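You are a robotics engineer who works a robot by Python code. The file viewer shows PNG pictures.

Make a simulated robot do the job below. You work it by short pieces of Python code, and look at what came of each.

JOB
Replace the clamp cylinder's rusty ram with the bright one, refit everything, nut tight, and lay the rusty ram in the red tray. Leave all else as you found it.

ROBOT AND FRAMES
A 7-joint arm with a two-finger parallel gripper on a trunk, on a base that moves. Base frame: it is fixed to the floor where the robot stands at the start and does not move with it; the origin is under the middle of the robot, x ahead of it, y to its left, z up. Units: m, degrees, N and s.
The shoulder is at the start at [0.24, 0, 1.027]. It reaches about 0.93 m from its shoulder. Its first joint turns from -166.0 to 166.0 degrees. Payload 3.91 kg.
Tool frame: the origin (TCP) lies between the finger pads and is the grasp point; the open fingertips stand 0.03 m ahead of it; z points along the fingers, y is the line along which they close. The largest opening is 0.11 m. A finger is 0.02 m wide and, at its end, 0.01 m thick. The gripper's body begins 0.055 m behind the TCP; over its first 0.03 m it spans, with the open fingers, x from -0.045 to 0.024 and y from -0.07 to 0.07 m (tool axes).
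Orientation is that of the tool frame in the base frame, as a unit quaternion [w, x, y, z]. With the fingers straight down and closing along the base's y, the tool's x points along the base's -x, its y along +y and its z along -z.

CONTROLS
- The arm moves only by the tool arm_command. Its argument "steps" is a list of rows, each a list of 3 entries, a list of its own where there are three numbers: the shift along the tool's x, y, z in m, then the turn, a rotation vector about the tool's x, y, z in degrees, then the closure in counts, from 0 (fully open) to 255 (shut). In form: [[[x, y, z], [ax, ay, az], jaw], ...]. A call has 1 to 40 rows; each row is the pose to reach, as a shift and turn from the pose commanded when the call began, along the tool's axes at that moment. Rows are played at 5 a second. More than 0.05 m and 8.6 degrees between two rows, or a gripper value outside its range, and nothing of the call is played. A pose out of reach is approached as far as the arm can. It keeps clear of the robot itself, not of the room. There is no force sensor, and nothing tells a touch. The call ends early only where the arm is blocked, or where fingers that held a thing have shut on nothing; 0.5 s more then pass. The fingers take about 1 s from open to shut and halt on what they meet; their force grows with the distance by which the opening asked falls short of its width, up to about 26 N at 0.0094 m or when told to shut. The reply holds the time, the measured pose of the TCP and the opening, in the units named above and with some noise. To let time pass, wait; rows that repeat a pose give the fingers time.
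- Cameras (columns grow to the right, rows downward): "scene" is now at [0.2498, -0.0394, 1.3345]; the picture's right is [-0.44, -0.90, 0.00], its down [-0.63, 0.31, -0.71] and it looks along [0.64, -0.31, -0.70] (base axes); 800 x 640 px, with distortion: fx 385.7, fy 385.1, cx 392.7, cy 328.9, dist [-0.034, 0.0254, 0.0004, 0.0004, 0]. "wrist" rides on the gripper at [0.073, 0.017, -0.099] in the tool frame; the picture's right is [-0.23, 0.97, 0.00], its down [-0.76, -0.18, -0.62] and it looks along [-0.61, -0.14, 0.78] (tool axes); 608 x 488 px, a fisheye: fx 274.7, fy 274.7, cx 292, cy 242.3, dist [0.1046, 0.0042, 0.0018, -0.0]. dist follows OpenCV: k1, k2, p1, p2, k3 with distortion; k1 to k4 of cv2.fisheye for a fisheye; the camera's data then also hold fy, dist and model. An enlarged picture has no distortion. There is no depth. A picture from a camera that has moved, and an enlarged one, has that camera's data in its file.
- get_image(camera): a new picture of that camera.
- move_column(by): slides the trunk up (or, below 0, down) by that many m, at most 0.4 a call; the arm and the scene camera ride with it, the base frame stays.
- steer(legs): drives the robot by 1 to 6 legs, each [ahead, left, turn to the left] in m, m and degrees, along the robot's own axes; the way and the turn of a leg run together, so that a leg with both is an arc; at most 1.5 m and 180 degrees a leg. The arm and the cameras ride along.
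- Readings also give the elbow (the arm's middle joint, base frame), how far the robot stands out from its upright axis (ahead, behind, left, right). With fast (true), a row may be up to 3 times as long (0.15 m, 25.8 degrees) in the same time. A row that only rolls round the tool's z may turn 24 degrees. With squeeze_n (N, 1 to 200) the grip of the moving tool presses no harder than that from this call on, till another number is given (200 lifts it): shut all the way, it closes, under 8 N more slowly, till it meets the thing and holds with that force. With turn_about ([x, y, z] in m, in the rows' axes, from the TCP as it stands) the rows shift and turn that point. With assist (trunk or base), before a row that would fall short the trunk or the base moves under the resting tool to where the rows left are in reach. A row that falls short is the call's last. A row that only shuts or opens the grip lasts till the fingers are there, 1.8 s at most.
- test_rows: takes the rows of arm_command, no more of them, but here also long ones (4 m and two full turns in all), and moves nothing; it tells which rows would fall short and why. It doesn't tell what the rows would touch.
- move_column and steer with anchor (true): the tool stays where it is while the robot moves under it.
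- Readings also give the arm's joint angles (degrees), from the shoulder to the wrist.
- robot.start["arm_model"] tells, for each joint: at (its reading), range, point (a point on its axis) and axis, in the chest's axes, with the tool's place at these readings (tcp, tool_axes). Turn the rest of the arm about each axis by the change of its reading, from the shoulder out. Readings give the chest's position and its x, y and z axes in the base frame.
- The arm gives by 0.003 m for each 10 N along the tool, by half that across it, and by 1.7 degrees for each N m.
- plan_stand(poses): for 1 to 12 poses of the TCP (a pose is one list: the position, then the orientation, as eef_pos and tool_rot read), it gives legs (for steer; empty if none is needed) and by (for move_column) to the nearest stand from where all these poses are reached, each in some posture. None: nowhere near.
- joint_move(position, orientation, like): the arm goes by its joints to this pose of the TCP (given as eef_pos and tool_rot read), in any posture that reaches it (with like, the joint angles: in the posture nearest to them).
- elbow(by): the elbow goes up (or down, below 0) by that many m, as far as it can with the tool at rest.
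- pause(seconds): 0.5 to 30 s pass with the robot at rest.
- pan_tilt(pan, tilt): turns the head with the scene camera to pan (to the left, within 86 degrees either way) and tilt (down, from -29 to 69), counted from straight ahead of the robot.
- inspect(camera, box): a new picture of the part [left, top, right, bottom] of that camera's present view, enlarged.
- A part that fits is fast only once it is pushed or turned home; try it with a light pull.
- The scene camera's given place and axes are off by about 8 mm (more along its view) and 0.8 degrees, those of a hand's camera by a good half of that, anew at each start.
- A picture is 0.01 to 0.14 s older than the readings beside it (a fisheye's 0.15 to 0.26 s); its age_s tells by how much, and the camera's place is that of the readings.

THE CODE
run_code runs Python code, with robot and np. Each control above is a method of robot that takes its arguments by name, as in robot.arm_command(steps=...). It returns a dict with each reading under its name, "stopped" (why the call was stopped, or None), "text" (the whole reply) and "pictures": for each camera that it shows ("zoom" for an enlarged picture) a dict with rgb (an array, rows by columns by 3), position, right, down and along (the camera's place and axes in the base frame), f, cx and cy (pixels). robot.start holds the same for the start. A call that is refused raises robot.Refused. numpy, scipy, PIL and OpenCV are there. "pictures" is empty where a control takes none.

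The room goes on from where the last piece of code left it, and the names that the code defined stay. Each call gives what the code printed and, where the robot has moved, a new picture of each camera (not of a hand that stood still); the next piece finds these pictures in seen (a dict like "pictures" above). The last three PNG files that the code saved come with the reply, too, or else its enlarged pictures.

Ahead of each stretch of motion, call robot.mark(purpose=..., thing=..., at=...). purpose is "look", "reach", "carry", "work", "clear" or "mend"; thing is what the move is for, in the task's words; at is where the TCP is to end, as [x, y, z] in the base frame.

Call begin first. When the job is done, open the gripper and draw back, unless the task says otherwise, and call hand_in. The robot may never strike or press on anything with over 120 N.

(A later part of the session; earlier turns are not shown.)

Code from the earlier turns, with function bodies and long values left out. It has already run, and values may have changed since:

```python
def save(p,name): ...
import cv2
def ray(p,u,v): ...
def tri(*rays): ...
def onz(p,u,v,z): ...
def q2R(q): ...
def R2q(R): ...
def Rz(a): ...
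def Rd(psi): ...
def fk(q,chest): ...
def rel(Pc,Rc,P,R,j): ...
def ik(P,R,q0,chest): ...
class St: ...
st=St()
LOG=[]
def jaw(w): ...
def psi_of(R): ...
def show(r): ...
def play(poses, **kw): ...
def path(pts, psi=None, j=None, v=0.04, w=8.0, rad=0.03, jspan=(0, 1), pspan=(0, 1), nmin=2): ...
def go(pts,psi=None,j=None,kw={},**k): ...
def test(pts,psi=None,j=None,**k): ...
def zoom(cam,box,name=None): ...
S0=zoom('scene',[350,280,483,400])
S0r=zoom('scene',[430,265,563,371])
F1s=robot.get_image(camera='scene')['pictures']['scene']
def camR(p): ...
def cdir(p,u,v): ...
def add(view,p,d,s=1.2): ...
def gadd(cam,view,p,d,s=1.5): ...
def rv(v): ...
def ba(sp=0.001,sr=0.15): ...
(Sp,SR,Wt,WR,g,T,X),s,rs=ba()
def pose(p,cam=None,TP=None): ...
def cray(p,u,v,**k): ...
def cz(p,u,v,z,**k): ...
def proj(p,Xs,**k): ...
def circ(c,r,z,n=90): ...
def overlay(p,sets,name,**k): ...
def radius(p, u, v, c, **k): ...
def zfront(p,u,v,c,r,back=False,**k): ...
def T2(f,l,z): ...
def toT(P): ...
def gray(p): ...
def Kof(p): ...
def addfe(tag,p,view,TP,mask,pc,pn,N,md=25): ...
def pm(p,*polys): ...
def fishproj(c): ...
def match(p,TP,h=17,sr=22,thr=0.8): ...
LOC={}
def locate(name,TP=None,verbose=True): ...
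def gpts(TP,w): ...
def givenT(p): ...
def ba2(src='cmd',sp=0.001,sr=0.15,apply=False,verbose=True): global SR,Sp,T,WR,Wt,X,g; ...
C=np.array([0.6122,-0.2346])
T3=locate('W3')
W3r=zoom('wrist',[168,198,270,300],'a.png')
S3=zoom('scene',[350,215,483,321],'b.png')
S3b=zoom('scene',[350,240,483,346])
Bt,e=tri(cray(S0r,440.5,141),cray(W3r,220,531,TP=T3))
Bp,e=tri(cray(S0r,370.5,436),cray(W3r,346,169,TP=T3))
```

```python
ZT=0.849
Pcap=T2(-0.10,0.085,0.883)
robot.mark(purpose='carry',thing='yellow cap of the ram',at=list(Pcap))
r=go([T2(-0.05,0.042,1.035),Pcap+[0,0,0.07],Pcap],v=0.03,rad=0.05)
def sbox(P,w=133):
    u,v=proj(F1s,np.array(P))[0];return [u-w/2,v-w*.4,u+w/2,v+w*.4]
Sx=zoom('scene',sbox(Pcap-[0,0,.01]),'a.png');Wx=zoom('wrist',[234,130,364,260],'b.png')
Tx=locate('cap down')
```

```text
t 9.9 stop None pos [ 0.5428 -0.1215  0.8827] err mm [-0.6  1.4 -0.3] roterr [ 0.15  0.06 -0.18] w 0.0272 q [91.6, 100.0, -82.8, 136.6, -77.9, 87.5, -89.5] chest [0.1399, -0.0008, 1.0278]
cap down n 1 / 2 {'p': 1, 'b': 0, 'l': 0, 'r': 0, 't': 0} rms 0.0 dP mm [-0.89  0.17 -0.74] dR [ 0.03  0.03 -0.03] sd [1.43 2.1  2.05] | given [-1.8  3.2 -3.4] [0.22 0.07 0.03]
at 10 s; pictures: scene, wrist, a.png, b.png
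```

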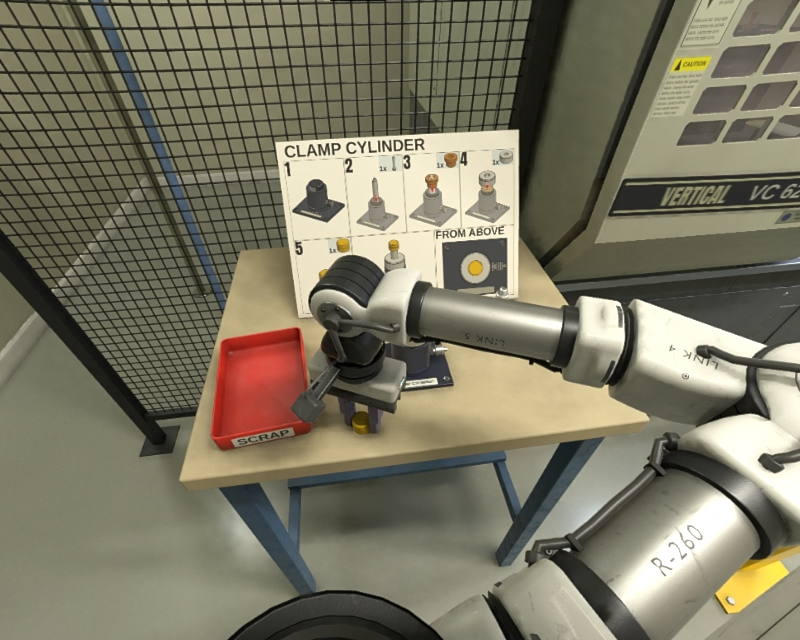

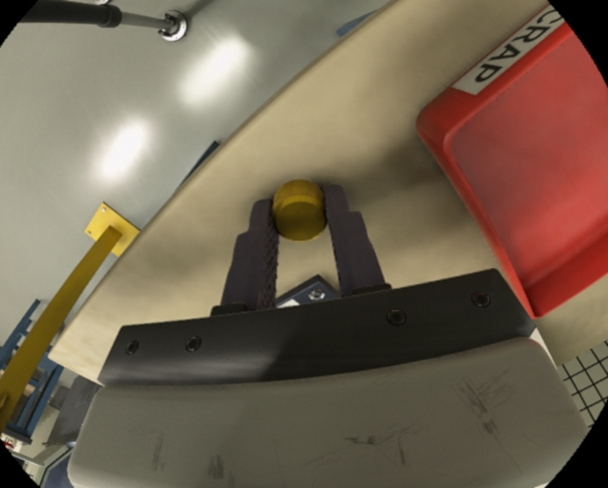

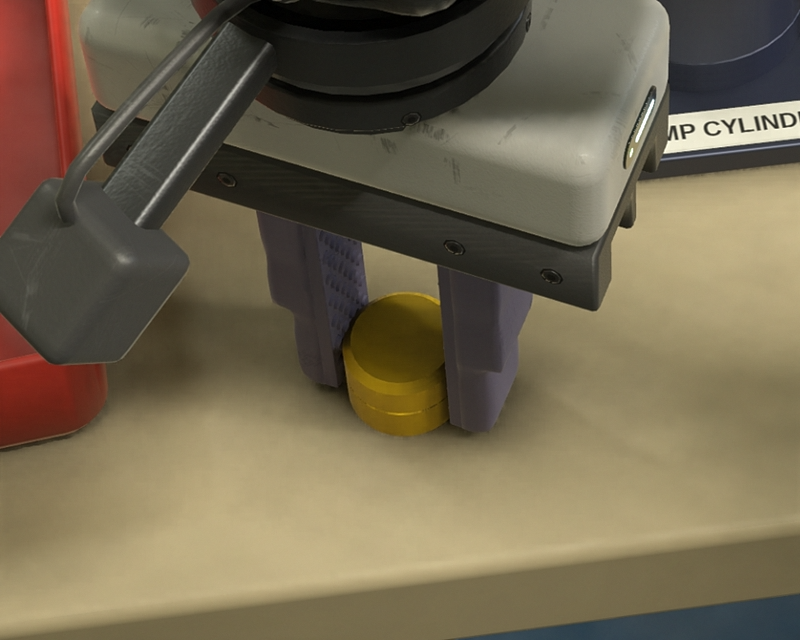

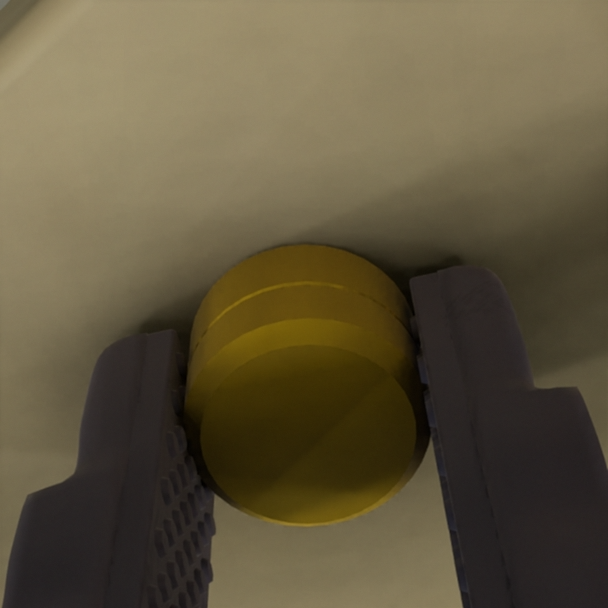

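```python
del LOC['cap down']
Scapdown=Sx
print(proj(Sx,gpts((st.P,st.R),.0272))[1:4])
ZN=0.957
pts=[Pcap+[0,0,0.09],T2(-0.05,0.042,1.045),[*C,1.045],[*C,ZN]]
poses,_=path(pts,psi=-200,j=jaw(0.08),rad=[0.05,0.03,0.03],pspan=(0.1,0.92),jspan=(0.1,0.5))
t=robot.test_rows(steps=[rel(st.P,st.R,*p) for p in poses])['text'];print(len(poses),t)
if 'every row' in t:
    robot.mark(purpose='clear',thing='yellow cap of the ram',at=list(Pcap))
    play([(st.P,st.R,jaw(0.046))])
    robot.mark(purpose='reach',thing='nut',at=[*C,ZN])
    r=go(pts,psi=-200,j=jaw(0.08),rad=[0.05,0.03,0.03],pspan=(0.1,0.92),jspan=(0.1,0.5))
    print(r['text'])
    S4=zoom('scene',[350,262,483,368],'a.png');W4=zoom('wrist',[194,90,404,320],'b.png')
    T4=locate('W4')
```

```text
[[226.7943 175.4882]
 [454.1827 242.7776]
 [551.245  271.5005]]
27 every row is in reach
t 10.7 stop None pos [ 0.5428 -0.1216  0.8827] err mm [-0.6  1.3 -0.3] roterr [ 0.15  0.06 -0.03] w 0.0462 q [91.6, 100.0, -82.8, 136.6, -77.9, 87.5, -89.6] chest [0.14, -0.0008, 1.0277]
t 16.5 stop None pos [ 0.6108 -0.2355  0.9573] err mm [-1.4 -0.9  0.3] roterr [0.25 0.07 0.3 ] w 0.0783 q [91.5, 108.1, -81.4, 112.2, -69.9, 90.9, 41.9] chest [0.1394, -0.0008, 1.0277]
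clock: 16.5
eef_pos: [0.6108, -0.2355, 0.9573]
tool_rot: [-0.002, 0.985, -0.171, -0.001]
width: 0.0783
joint angles: [91.5, 108.1, -81.4, 112.2, -69.9, 90.9, 41.9]
elbow: [0.2651, -0.3397, 1.145]
joints allow a turn about the tool's z of: [30.0, -220.0]
trunk travel left (down, up): [-0.542, 0.14]
robot x, y, heading: [0.0005, -0.0012, -0.0]
stands out: [0.702, 0.34, 0.34, 0.414]
chest position: [0.1394, -0.0008, 1.0277]
chest axes: [[1.0, 0.0, 0.0], [0.0, 1.0, 0.0], [0.0, 0.0, 1.0]]
head pan, tilt: [-26.3, 44.7]
W4 n 11 / 12 {'p': 0, 'b': 0, 'l': 11, 'r': 0, 't': 0} rms 1.07 dP mm [ 2.41 -3.15  1.28] dR [0.13 0.7  0.24] sd [0.44 0.56 0.66] | given [-0.8  0.4 -2.4] [0.13 0.   0.33]
at 17 s; pictures: scene, wrist, a.png, b.png
```

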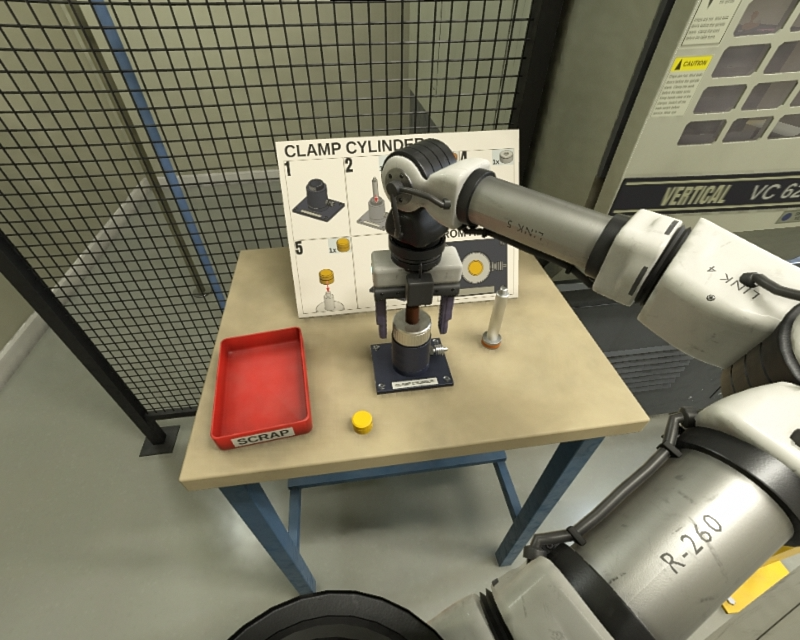

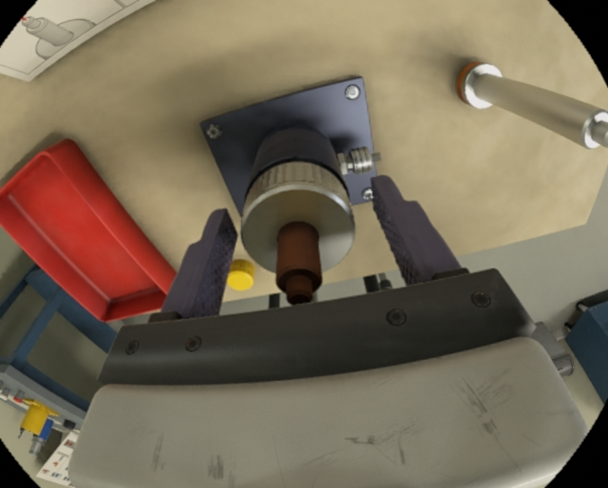

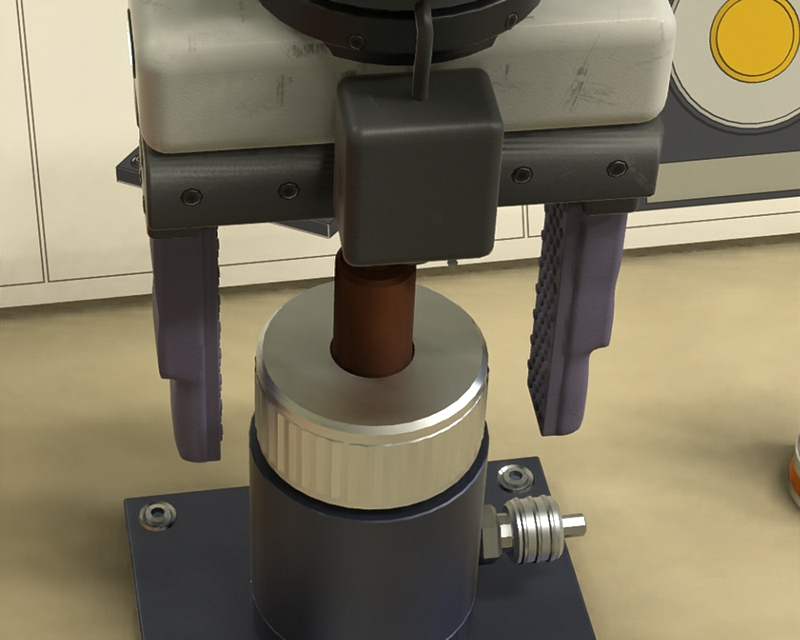

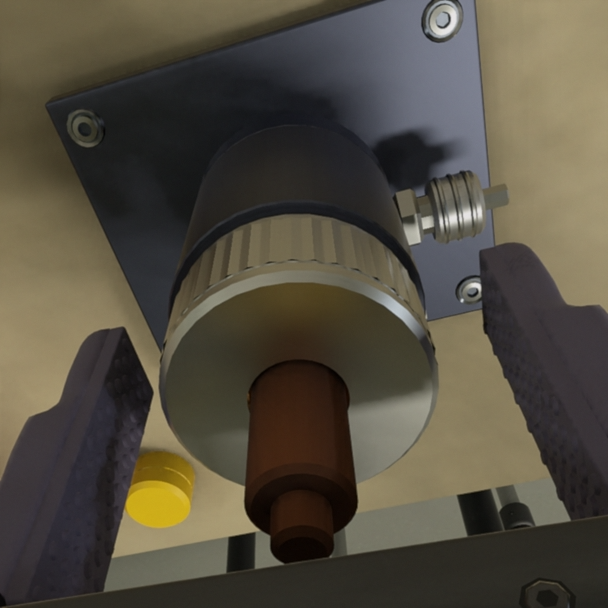

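```python
add('W4',W4,dict(bRL=(85,129),bRR=(442,20),bFR=(472,291),cRL=(47,104)),1.0)
add('S',S0,dict(bRR=(501.5,324)));X['bRR']=cz(S0,501.5,324,.857)
ba2('cmd',.001,.2,apply=True)
T4=LOC['W4']['T']
def cyl(): return [circ(C,.0283,.9485),circ(C,.0283,.923),circ(C,.0095,.978,40),circ(C,.005,.988,24)]
overlay(W4,cyl(),'a.png',TP=T4)
overlay(S4,cyl()+[gpts(T4,.0783),np.array([X[k] for k in X])],'b.png')
print('nut centre in tool',T4[1].T@(np.r_[C,.937]-T4[0]))
```

```text
cmd cost 37.2 653 scene [ 2.6048  6.0942 -4.207 ] [ 0.6762 -0.7635 -0.2433] wrist [ 4.6386 -3.2116 -0.0005] [ 0.0543 -0.1204  0.19  ] g [ 0.0233  0.0459  0.0252 -0.0635  0.0095  0.0555]
   W2 [-0.13 -0.15  0.64] [ 0.17 -0.35 -0.08]
   W0 [-0.27 -0.08  0.02] [ 0.02  0.06 -0.04]
   W1 [-0.88  1.29 -0.94] [0.19 0.08 0.04]
   cap grip [0.21 0.1  0.51] [-0.16 -0.01 -0.07]
   W3 [ 0.3  -0.09 -0.76] [-0.11  0.11 -0.07]
   W4 [ 0.62 -0.84  0.35] [-0.    0.04  0.1 ]
   cap [ 0.6114 -0.2334  1.0008] centre [ 0.6118 -0.2332  0.8584] 0.1191 0.0992 [np.float64(0.858), np.float64(0.8584), np.float64(0.8585)]
nut centre in tool [-0.0009 -0.0006  0.0204]
at 17 s; pictures: a.png, b.png
```

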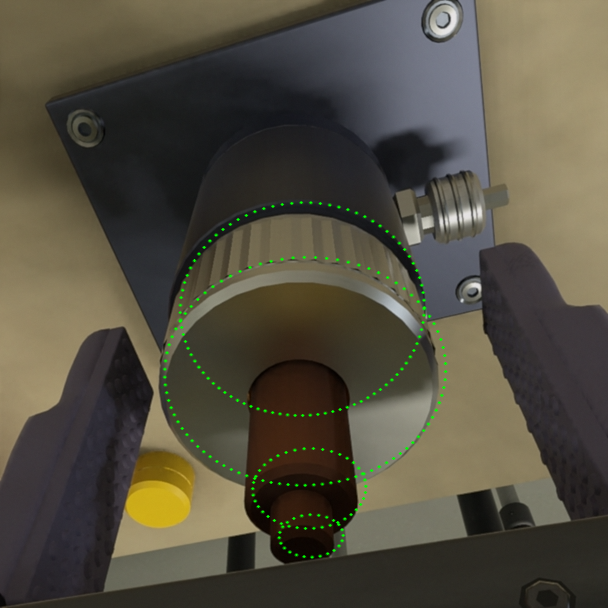

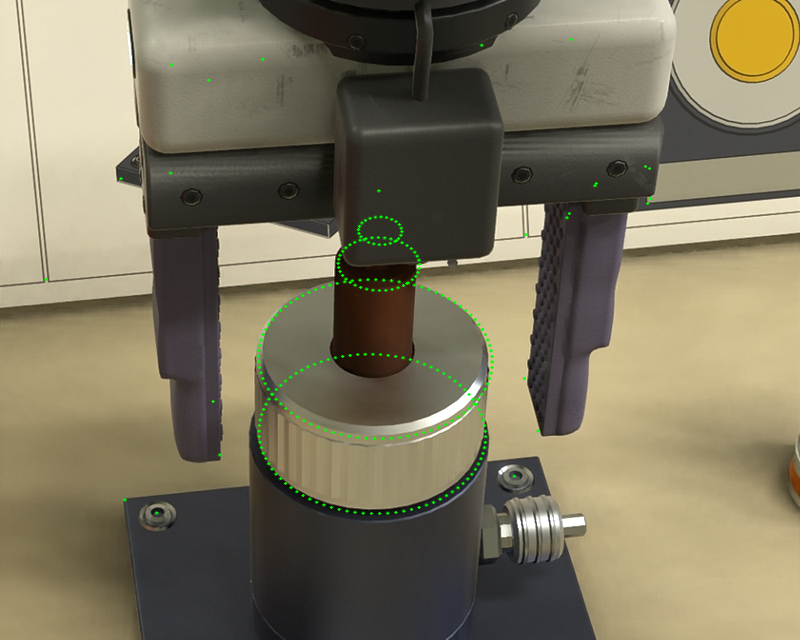

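```python
C=np.array([0.6116,-0.2333])
robot.mark(purpose='work',thing='nut',at=[*C,ZN])
Pn=np.r_[C+[0,0.0002],ZN]
r=play([(Pn,st.R,jaw(0.066)),(Pn,st.R,255)])
Wn0=zoom('wrist',[214,120,384,310],'a.png');Sn0=zoom('scene',[350,290,483,396])
r=go([Pn+[0,0,0.0003]],psi=-160,w=10)
Wn1=zoom('wrist',[214,120,384,310],'b.png');Sn1=zoom('scene',[350,290,483,396],'c.png')
```

```text
t 17.7 stop None pos [ 0.6104 -0.2334  0.9563] err mm [-1.2 -0.3 -0.7] roterr [ 0.25  0.07 -0.04] w 0.0558 q [91.5, 108.1, -81.4, 112.5, -69.8, 90.7, 42.6] chest [0.1394, -0.0008, 1.0277]
t 19.4 stop None pos [ 0.6104 -0.2334  0.9564] err mm [-1.2 -0.3 -0.9] roterr [0.07 0.25 0.04] w 0.0558 q [90.6, 103.8, -78.7, 112.5, -72.7, 95.0, 4.0] chest [0.1393, -0.0008, 1.0277]
at 19 s; pictures: scene, wrist, a.png, b.png, c.png
```

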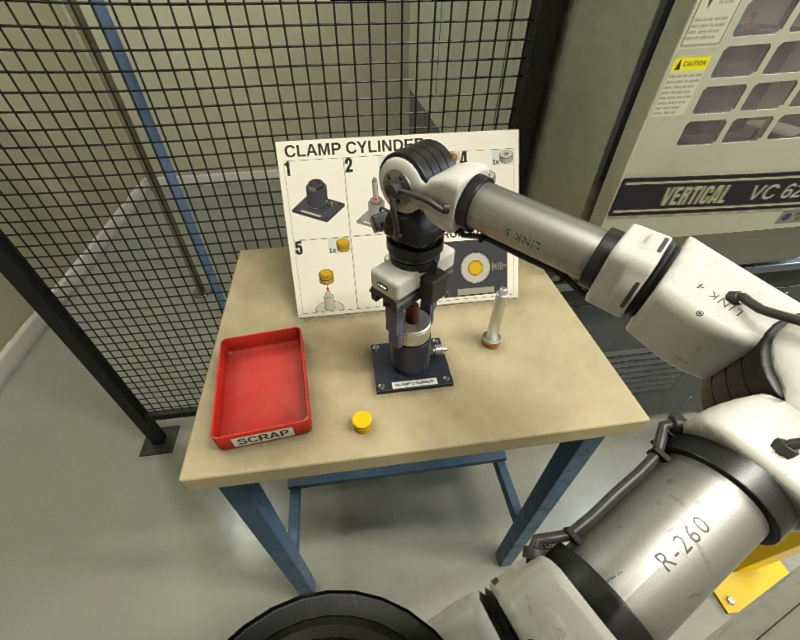

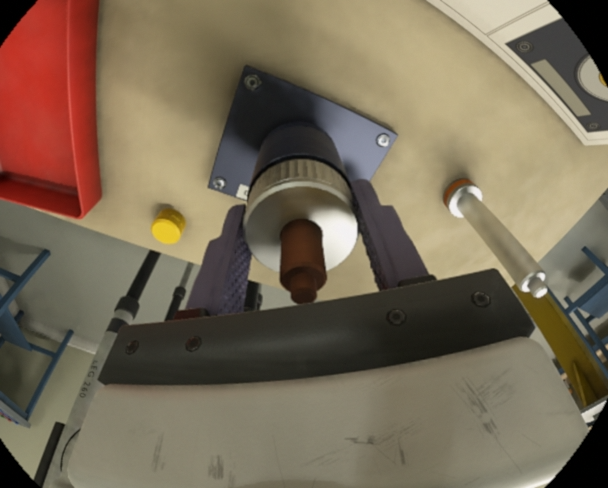

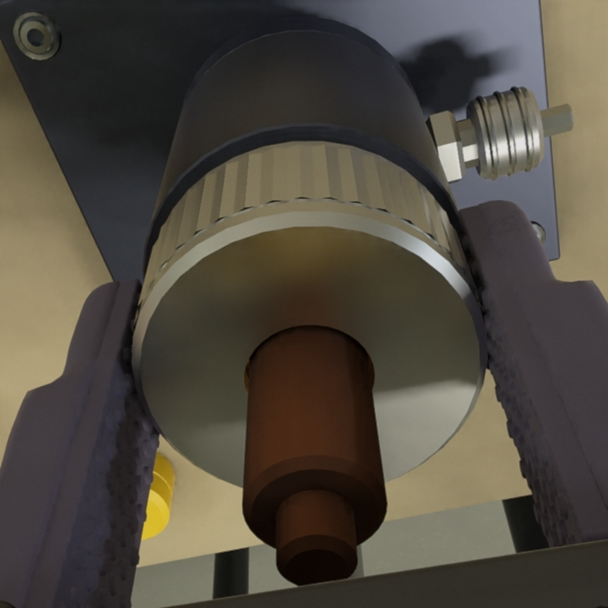

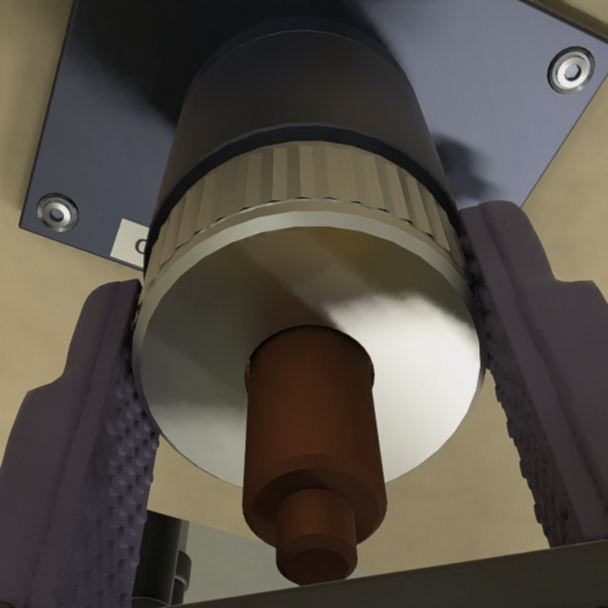

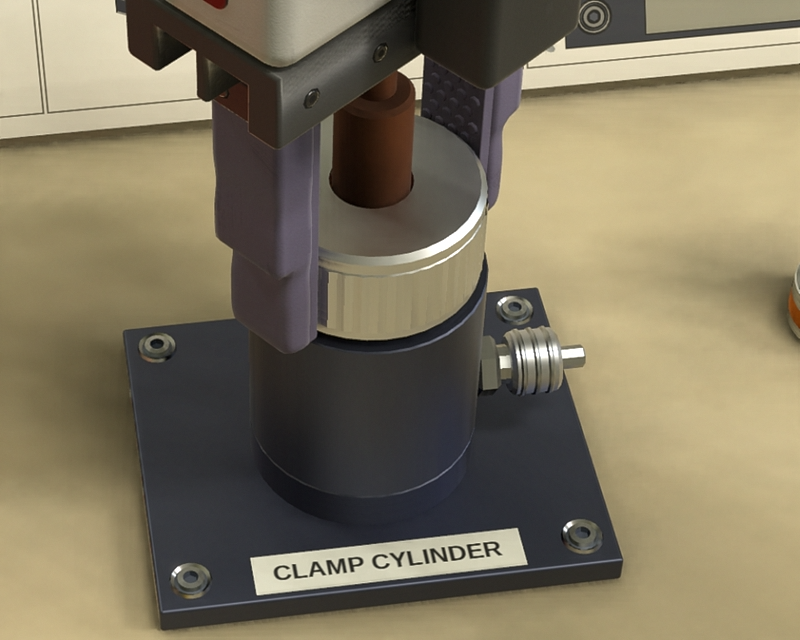

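```python
T5=locate('W5');W5=zoom('wrist',[190,45,420,275],'c.png')
W5r=zoom('wrist',[430,165,570,305])
def roll(psi,dz=0.,w=20,j=None):
    return go([st.P+[0,0,dz+1e-9]],psi=psi,w=w,j=j)
try:
    r=roll(0,0.002,w=18)
except robot.Refused as e:
    print(e); r=roll(0,0,w=18)
print(r['text'])
Wn2=zoom('wrist',[214,120,384,310],'a.png');Sn2=zoom('scene',[350,290,483,396],'b.png')
T6=locate('W6')
```

```text
W5 n 7 / 7 {'p': 2, 'b': 0, 'l': 0, 'r': 5, 't': 0} rms 0.49 dP mm [-0.05 -0.03 -0.91] dR [ 0.03  0.04 -1.63] sd [1.08 0.7  0.52] | given [ 0.1  1.4 -2.9] [0.17 0.03 0.04]
t 22.1 stop None pos [ 0.6109 -0.2328  0.9571] err mm [-0.7  0.3 -2.2] roterr [-0.23 -0.11  0.23] w 0.0558 q [89.4, 98.4, -75.0, 112.8, -76.5, 100.3, -154.5] chest [0.1396, -0.0009, 1.0278]
clock: 22.1
eef_pos: [0.6109, -0.2328, 0.9571]
tool_rot: [0.001, -0.002, 1.0, -0.002]
width: 0.0558
joint angles: [89.4, 98.4, -75.0, 112.8, -76.5, 100.3, -154.5]
elbow: [0.2792, -0.3556, 1.091]
joints allow a turn about the tool's z of: [130.0, -20.0]
trunk travel left (down, up): [-0.542, 0.14]
robot x, y, heading: [0.0005, -0.0012, -0.0]
stands out: [0.659, 0.34, 0.34, 0.423]
chest position: [0.1396, -0.0009, 1.0278]
chest axes: [[1.0, 0.0, -0.0003], [0.0, 1.0, 0.0002], [0.0003, -0.0002, 1.0]]
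head pan, tilt: [-26.3, 44.7]
W6 n 20 / 20 {'p': 12, 'b': 1, 'l': 0, 'r': 4, 't': 3} rms 0.53 dP mm [ 0.06  0.   -2.29] dR [-0.29  0.13 -1.34] sd [0.29 0.19 0.31] | given [-1.1  1.7 -6.1] [-0.13 -0.07  0.27]
at 22 s; pictures: scene, wrist, c.png, a.png, b.png
```

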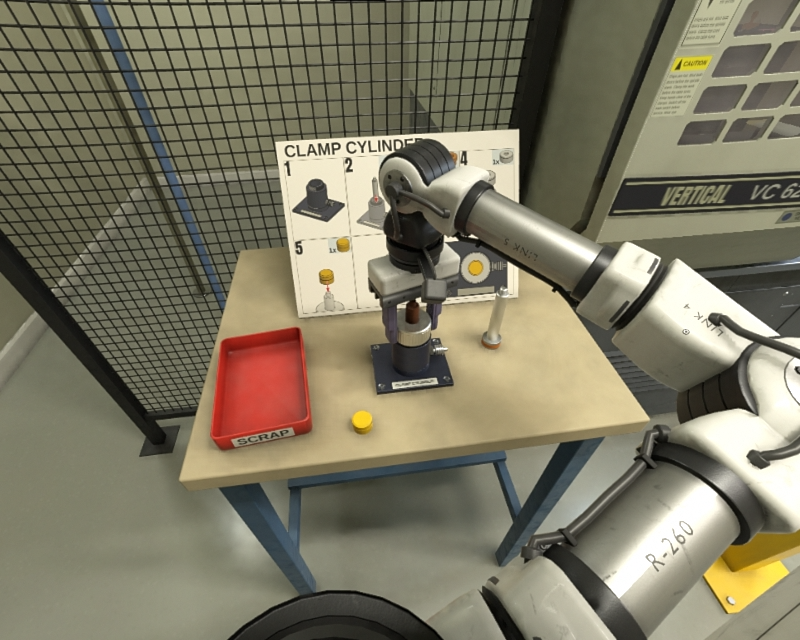

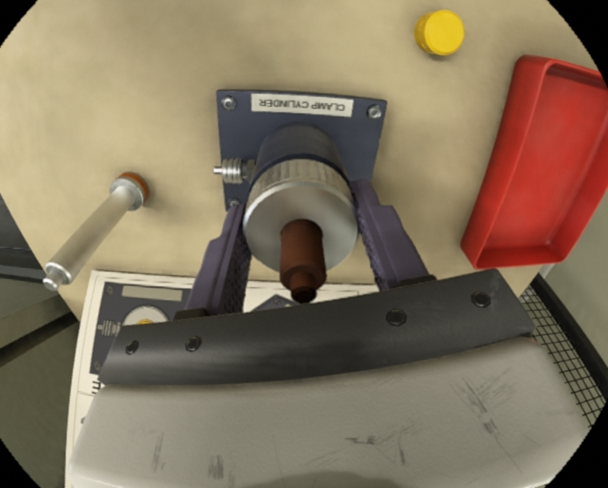

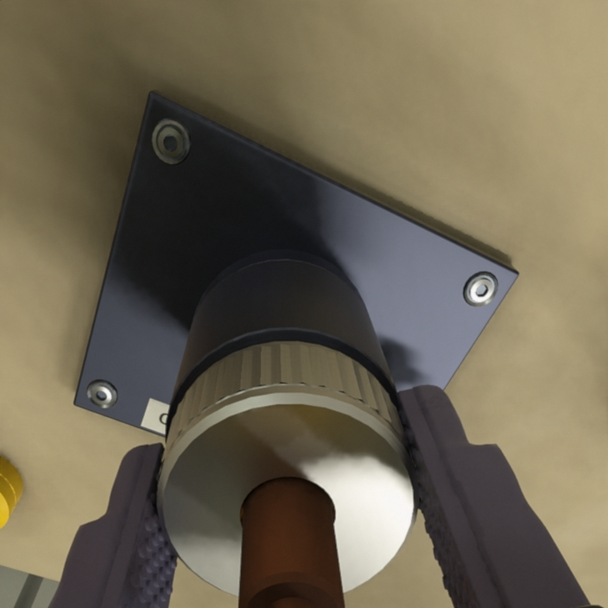

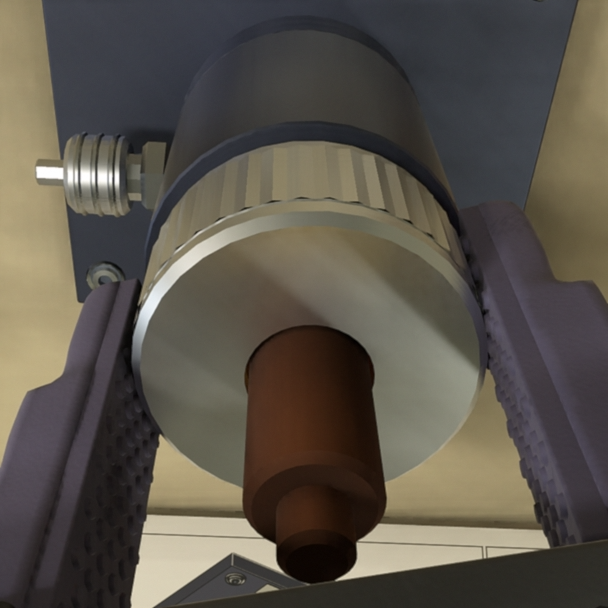

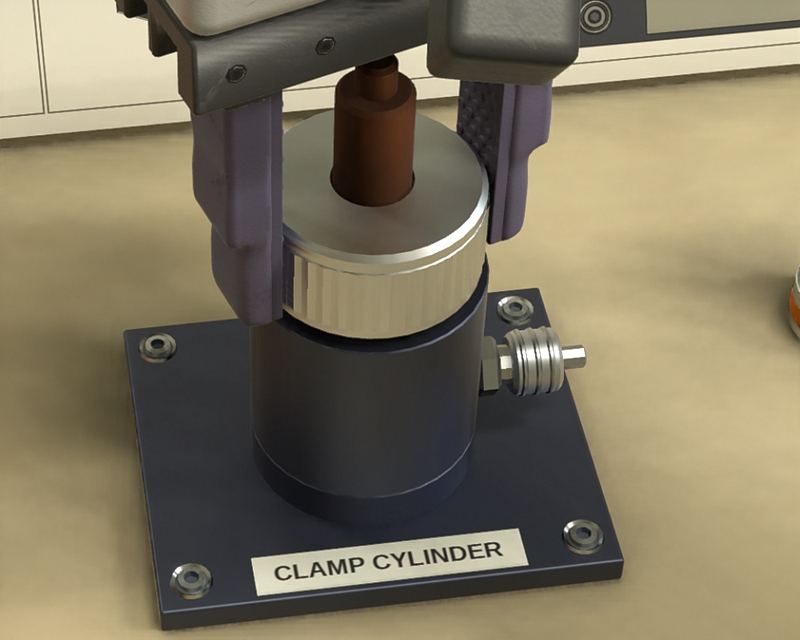

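```python
W6r=zoom('wrist',[25,160,165,300]);W6=zoom('wrist',[205,60,400,255])
def nut_rise(Sn):
    def sh(box):
        l,t,r_,b=box;M=cv2.matchTemplate(gray(Sn)[t-30:b+10,l-6:r_+6],gray(Sn0)[t:b,l:r_],cv2.TM_CCOEFF_NORMED);_,mx,_,(a,c)=cv2.minMaxLoc(M)
        d=(M[c-1,a]-M[c+1,a])/(2*(M[c-1,a]-2*mx+M[c+1,a])) if 0<c<M.shape[0]-1 else 0
        return c+d-30,mx
    a=sh((340,192,405,214));b=sh((260,535,520,590))
    return round(-(a[0]-b[0])/3.1,2),round(a[1],2)
print('rise',nut_rise(Sn1),nut_rise(Sn2))
def stroke(z,a,b,dz):
    play([(st.P,st.R,jaw(0.07))])
    go([np.r_[Pn[:2],z]],psi=a,w=20)
    play([(st.P,st.R,255)])
    return roll(b,dz,w=18)
robot.mark(purpose='work',thing='nut',at=[*C,0.961])
r=stroke(0.958,-200,0,0.003)
Wn2=zoom('wrist',[214,120,384,310],'a.png');Sn2=zoom('scene',[350,290,483,396],'b.png');print('rise',nut_rise(Sn2))
T7=locate('W7')
```

```text
rise (np.float32(0.09), 0.97) (np.float32(0.77), 0.99)
t 22.8 stop None pos [ 0.6108 -0.2339  0.9597] err mm [-0.8 -0.8  0.4] roterr [-0.23 -0.11  0.34] w 0.07 q [89.4, 98.6, -74.8, 112.6, -76.3, 100.4, -154.6] chest [0.1395, -0.0008, 1.0279]
t 25.8 stop None pos [ 0.6109 -0.2333  0.9577] err mm [-0.7 -0.2 -0.3] roterr [ 0.11 -0.02 -0.04] w 0.07 q [91.3, 107.6, -80.8, 112.4, -70.1, 91.5, 42.9] chest [0.1395, -0.0007, 1.0276]
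t 27.0 stop None pos [ 0.6109 -0.2335  0.9577] err mm [-0.7 -0.4 -0.3] roterr [ 0.11 -0.02  0.08] w 0.0553 q [91.3, 107.7, -80.8, 112.4, -70.1, 91.5, 42.8] chest [0.1394, -0.0008, 1.0276]
t 30.1 stop None pos [ 0.6099 -0.2326  0.9593] err mm [-1.7  0.5 -1.7] roterr [0.   0.   0.11] w 0.0553 q [89.2, 97.7, -74.3, 112.6, -76.7, 101.3, -154.2] chest [0.1394, -0.001, 1.0279]
rise (np.float32(1.54), 0.98)
W7 n 15 / 15 {'p': 12, 'b': 1, 'l': 0, 'r': 2, 't': 0} rms 0.4 dP mm [-0.72 -0.23 -2.12] dR [-0.02 -0.05 -2.39] sd [0.6  0.53 0.36] | given [-1.   2.  -4.3] [-0.08 -0.01  0.04]
at 30 s; pictures: scene, wrist, a.png, b.png
```

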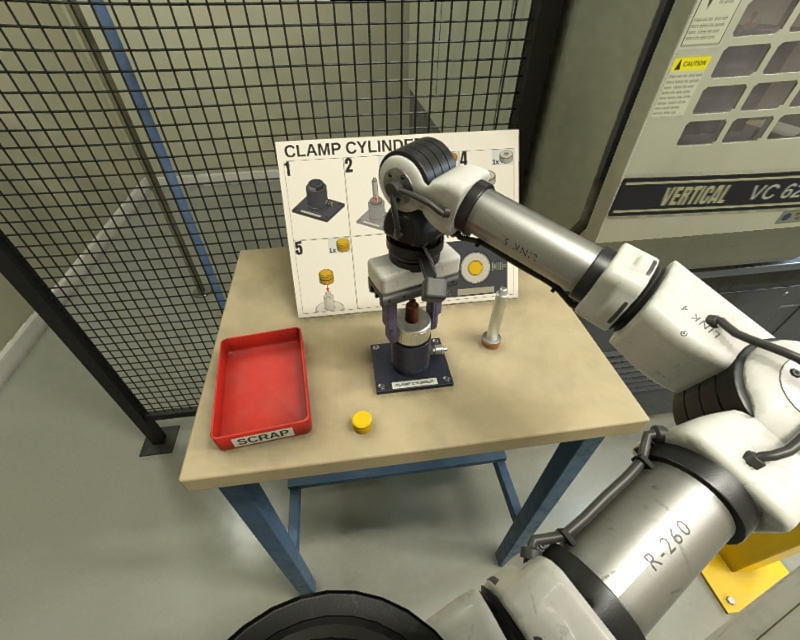

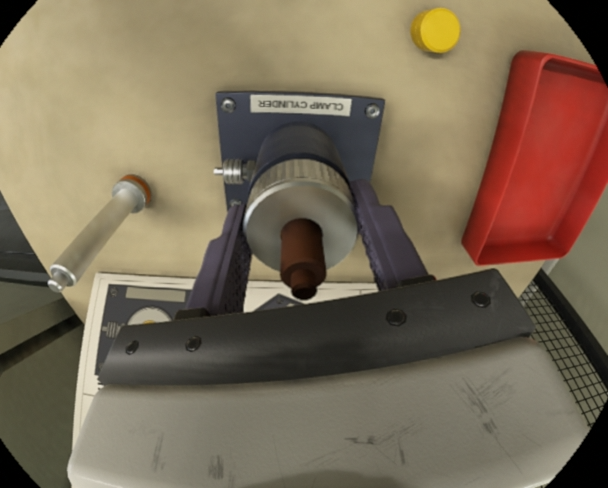

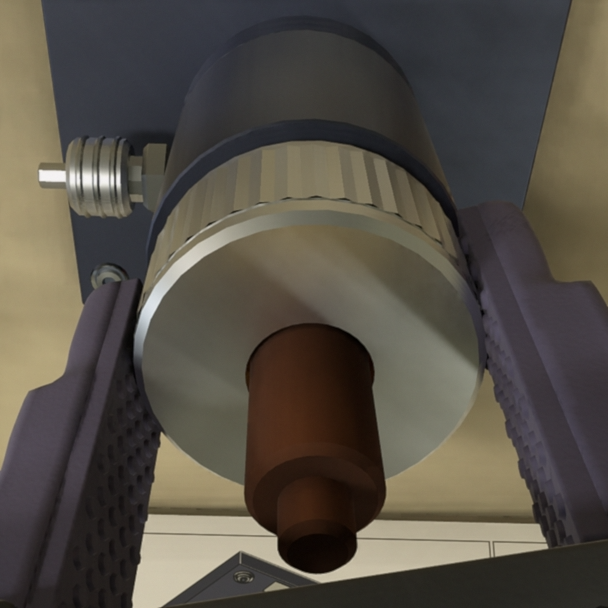

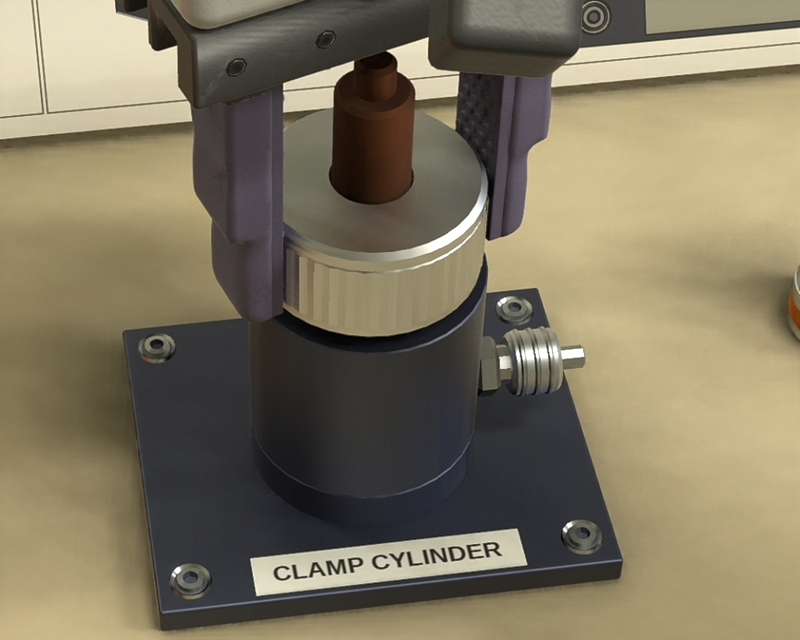

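```python
r=stroke(0.9585,-200,0,0.003)
Wn2=zoom('wrist',[214,120,384,310],'a.png');Sn2=zoom('scene',[350,290,483,396],'b.png');print('rise',nut_rise(Sn2))
```

```text
t 30.9 stop None pos [ 0.6106 -0.2326  0.9618] err mm [-1.   0.5  0.8] roterr [0.   0.   0.23] w 0.0691 q [88.9, 97.9, -74.2, 112.3, -76.5, 101.3, -154.3] chest [0.1394, -0.0008, 1.028]
t 34.0 stop None pos [ 0.6114 -0.2326  0.958 ] err mm [-0.2  0.5 -0.5] roterr [ 0.15  0.21 -0.04] w 0.0691 q [91.8, 110.4, -82.6, 112.5, -68.2, 88.7, 41.7] chest [0.1394, -0.0008, 1.0279]
t 35.0 stop None pos [ 0.6115 -0.2324  0.9579] err mm [-0.1  0.7 -0.6] roterr [ 0.27  0.19 -0.15] w 0.0558 q [91.8, 110.4, -82.6, 112.5, -68.2, 88.7, 41.9] chest [0.1394, -0.0008, 1.0279]
t 38.2 stop None pos [ 0.6109 -0.2332  0.9584] err mm [-0.7 -0.1 -3.1] roterr [-0.23 -0.11  0.  ] w 0.0558 q [89.7, 99.4, -75.4, 112.7, -75.6, 99.6, -154.5] chest [0.1396, -0.0009, 1.0274]
rise (np.float32(2.61), 0.98)
at 38 s; pictures: scene, wrist, a.png, b.png
```

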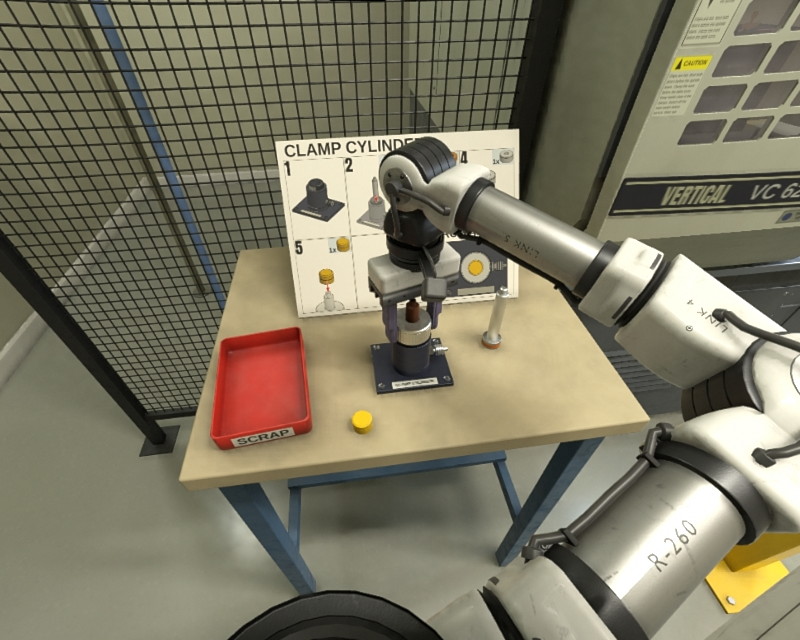

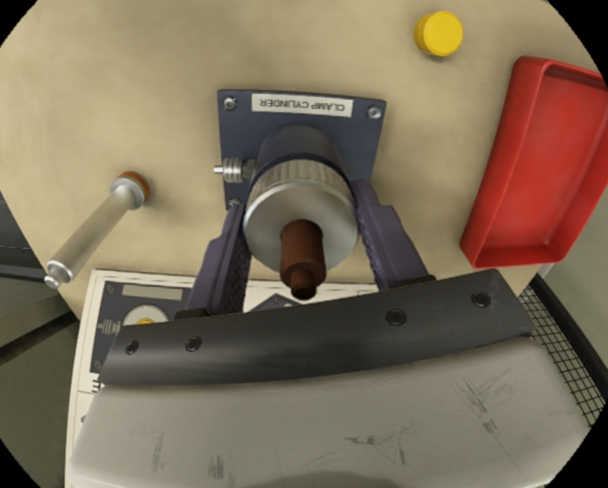

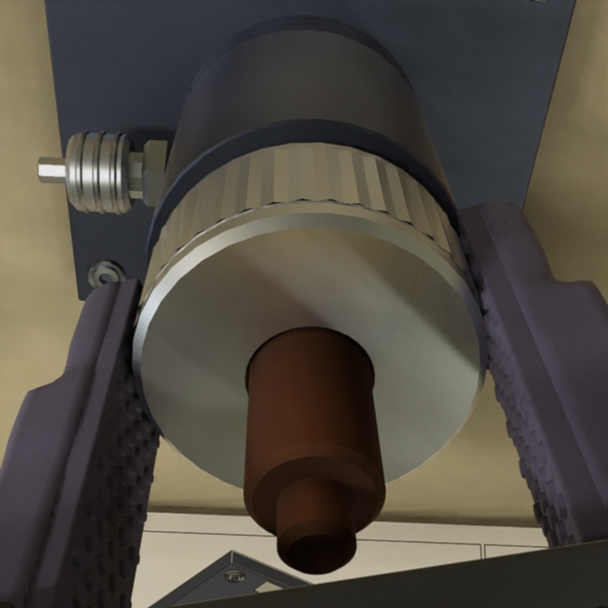

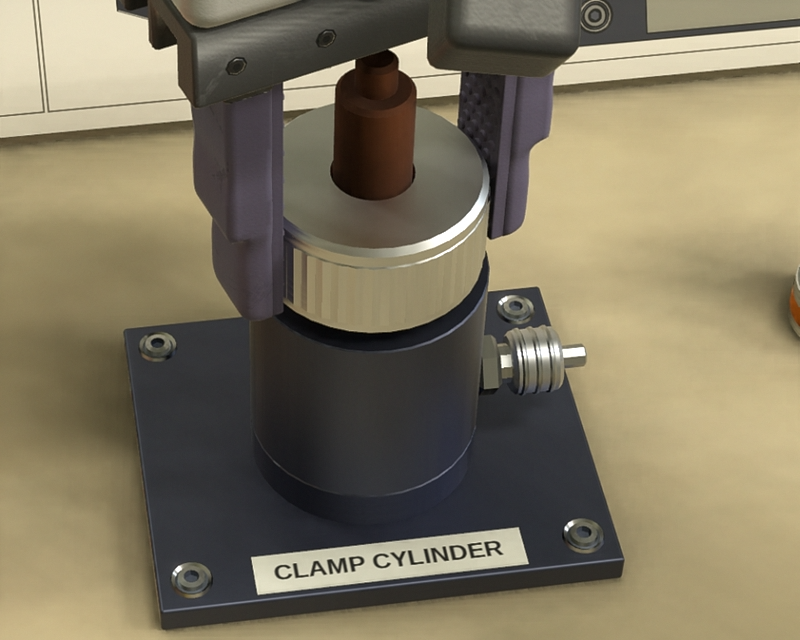

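```python
r=go([st.P+[0,0,0.003]],v=0.002)
Wn2=zoom('wrist',[214,120,384,310],'a.png');Sn2=zoom('scene',[350,290,483,396],'b.png');print('rise',nut_rise(Sn2))
```

```text
t 38.7 stop None pos [ 0.6109 -0.2332  0.9585] err mm [-0.7 -0.1 -6. ] roterr [-0.11  0.    0.  ] w 0.0558 q [89.6, 99.5, -75.3, 112.7, -75.6, 99.6, -154.5] chest [0.1397, -0.001, 1.0272]
rise (np.float32(2.6), 0.99)
at 39 s; pictures: scene, wrist, a.png, b.png
```

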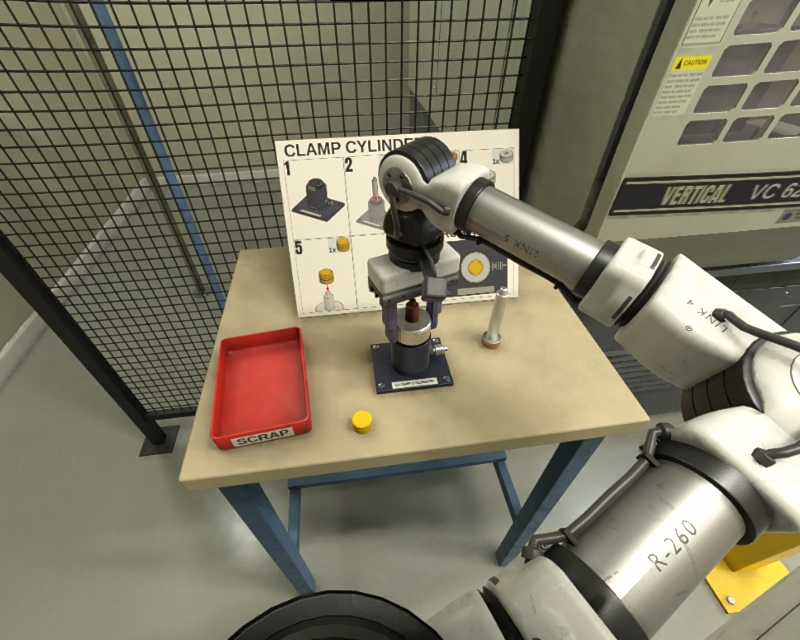

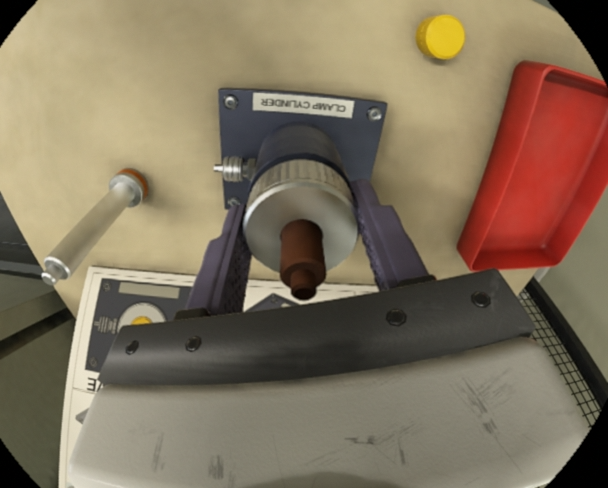

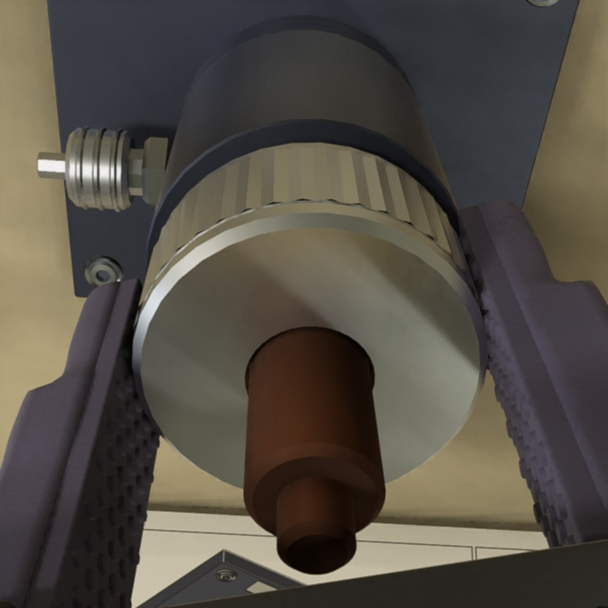

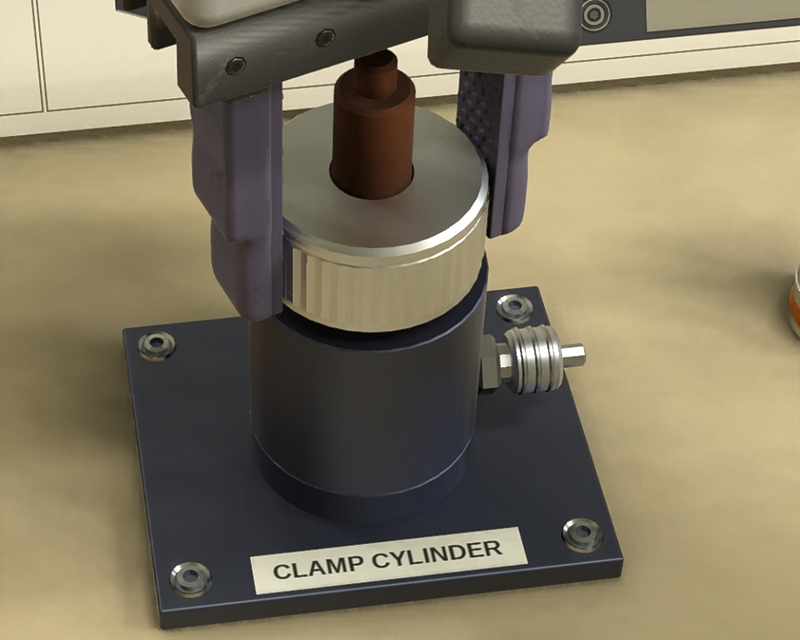

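```python
for k in('W5','W6','W7'): LOC.pop(k,None)
T8=locate('W8');W8r=zoom('wrist',[25,160,165,300]);W8=zoom('wrist',[205,60,400,255]);S8=Sn2;Wn8=Wn2
def stroke(z,a,b,dz):
    play([(np.r_[Pn[:2],z],st.R,jaw(0.058)),(np.r_[Pn[:2],z],st.R,jaw(0.07))])
    go([np.r_[Pn[:2],z+1e-9]],psi=a,w=22)
    play([(st.P,st.R,255)])
    return roll(b,dz,w=18)
r=stroke(0.9595,-200,0,0.005)
Wn2=zoom('wrist',[214,120,384,310],'a.png');Sn2=zoom('scene',[350,290,483,396],'b.png');print('rise',nut_rise(Sn2))
```

```text
W8 n 21 / 21 {'p': 12, 'b': 1, 'l': 0, 'r': 4, 't': 4} rms 0.54 dP mm [-0.05  0.07 -5.89] dR [-0.3   0.29 -0.1 ] sd [0.28 0.18 0.31] | given [-0.1  2.5 -8.6] [-0.19  0.05 -0.04]
t 39.6 stop None pos [ 0.6131 -0.2323  0.9595] err mm [1.5 0.8 0. ] roterr [-0.11  0.    0.  ] w 0.0695 q [89.3, 99.5, -75.5, 112.4, -75.7, 99.6, -154.5] chest [0.1394, -0.0008, 1.0275]
t 42.5 stop None pos [ 0.6106 -0.2339  0.959 ] err mm [-1.  -0.8 -0.5] roterr [ 0.09 -0.13 -0.04] w 0.0695 q [91.8, 109.6, -81.9, 112.5, -68.8, 89.6, 42.1] chest [0.1394, -0.0008, 1.0281]
t 43.6 stop None pos [ 0.6108 -0.2335  0.9587] err mm [-0.8 -0.4 -0.8] roterr [ 0.21 -0.15  0.08] w 0.0559 q [91.8, 109.6, -81.9, 112.5, -68.8, 89.6, 42.1] chest [0.1394, -0.0008, 1.0281]
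t 46.7 stop None pos [ 0.6106 -0.2333  0.9608] err mm [-1.  -0.2 -3.7] roterr [-0.23  0.    0.  ] w 0.0559 q [89.3, 98.7, -74.7, 112.6, -76.1, 100.7, -154.3] chest [0.1398, -0.001, 1.0277]
rise (np.float32(3.32), 0.99)
at 47 s; pictures: scene, wrist, a.png, b.png
```

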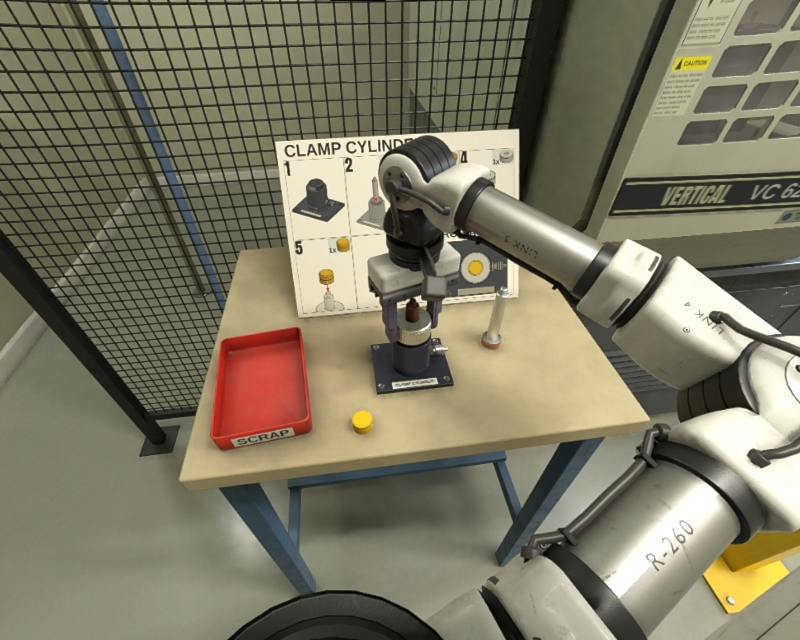

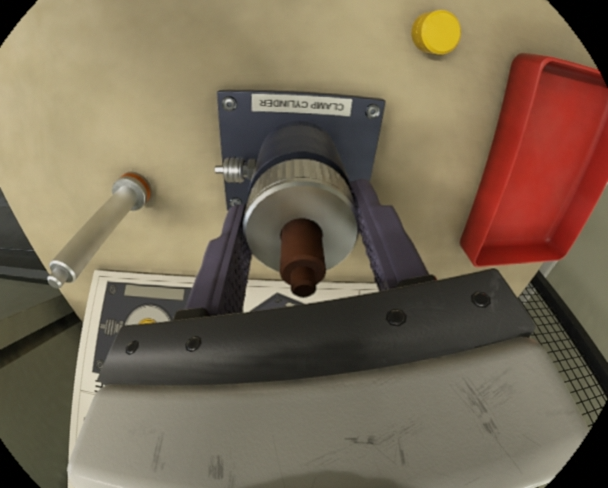

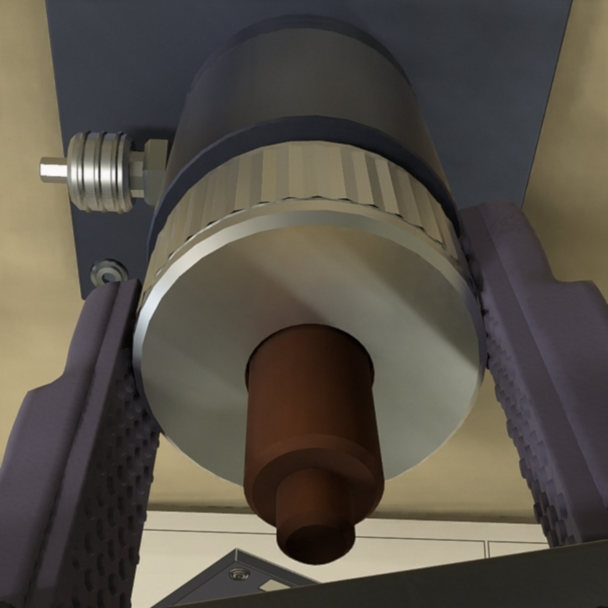

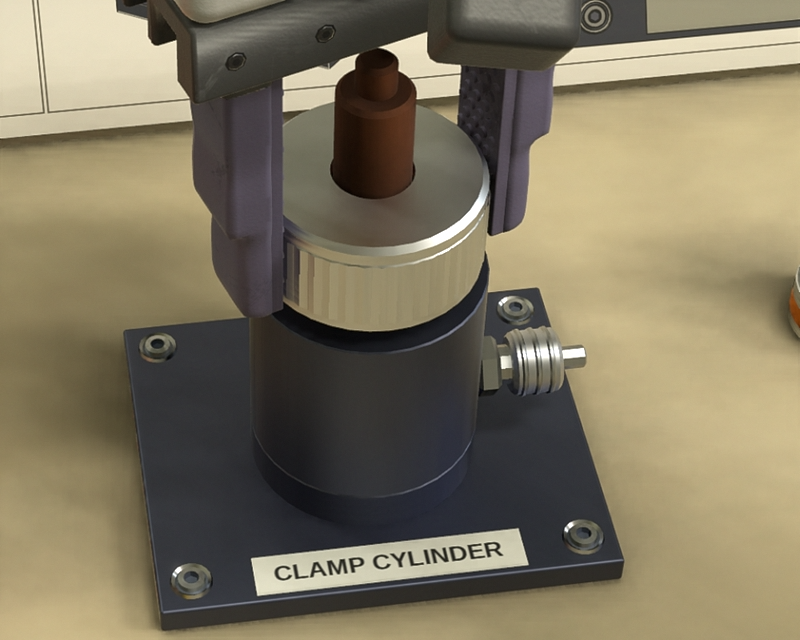

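```python
r=stroke(0.9603,-200,0,0.0055)
Wn2=zoom('wrist',[214,120,384,310],'a.png');Sn2=zoom('scene',[350,290,483,396],'b.png');print('rise',nut_rise(Sn2))
```

```text
t 47.4 stop None pos [ 0.611  -0.2333  0.9612] err mm [-0.6 -0.2  0.9] roterr [-0.23 -0.11  0.  ] w 0.0697 q [89.2, 98.6, -74.7, 112.4, -76.1, 100.7, -154.4] chest [0.1395, -0.0008, 1.028]
t 50.3 stop None pos [ 0.6113 -0.2324  0.9604] err mm [-0.3  0.7  0.1] roterr [ 0.11 -0.02 -0.04] w 0.0697 q [91.4, 108.3, -80.9, 112.2, -69.5, 91.1, 42.6] chest [0.1399, 0.0001, 1.0268]
t 51.4 stop None pos [ 0.6113 -0.2327  0.9603] err mm [-0.3  0.4 -0. ] roterr [ 0.11 -0.02 -0.15] w 0.0553 q [91.4, 108.4, -80.9, 112.1, -69.5, 91.1, 42.6] chest [0.1399, 0.0001, 1.0268]
t 54.6 stop None pos [ 0.6092 -0.2332  0.9593] err mm [-2.4 -0.1 -6.5] roterr [-0.11  0.11  0.11] w 0.0553 q [89.2, 97.7, -73.9, 112.6, -76.5, 101.7, -154.3] chest [0.1402, -0.0, 1.0272]
rise (np.float32(4.2), 0.99)
at 55 s; pictures: scene, wrist, a.png, b.png
```

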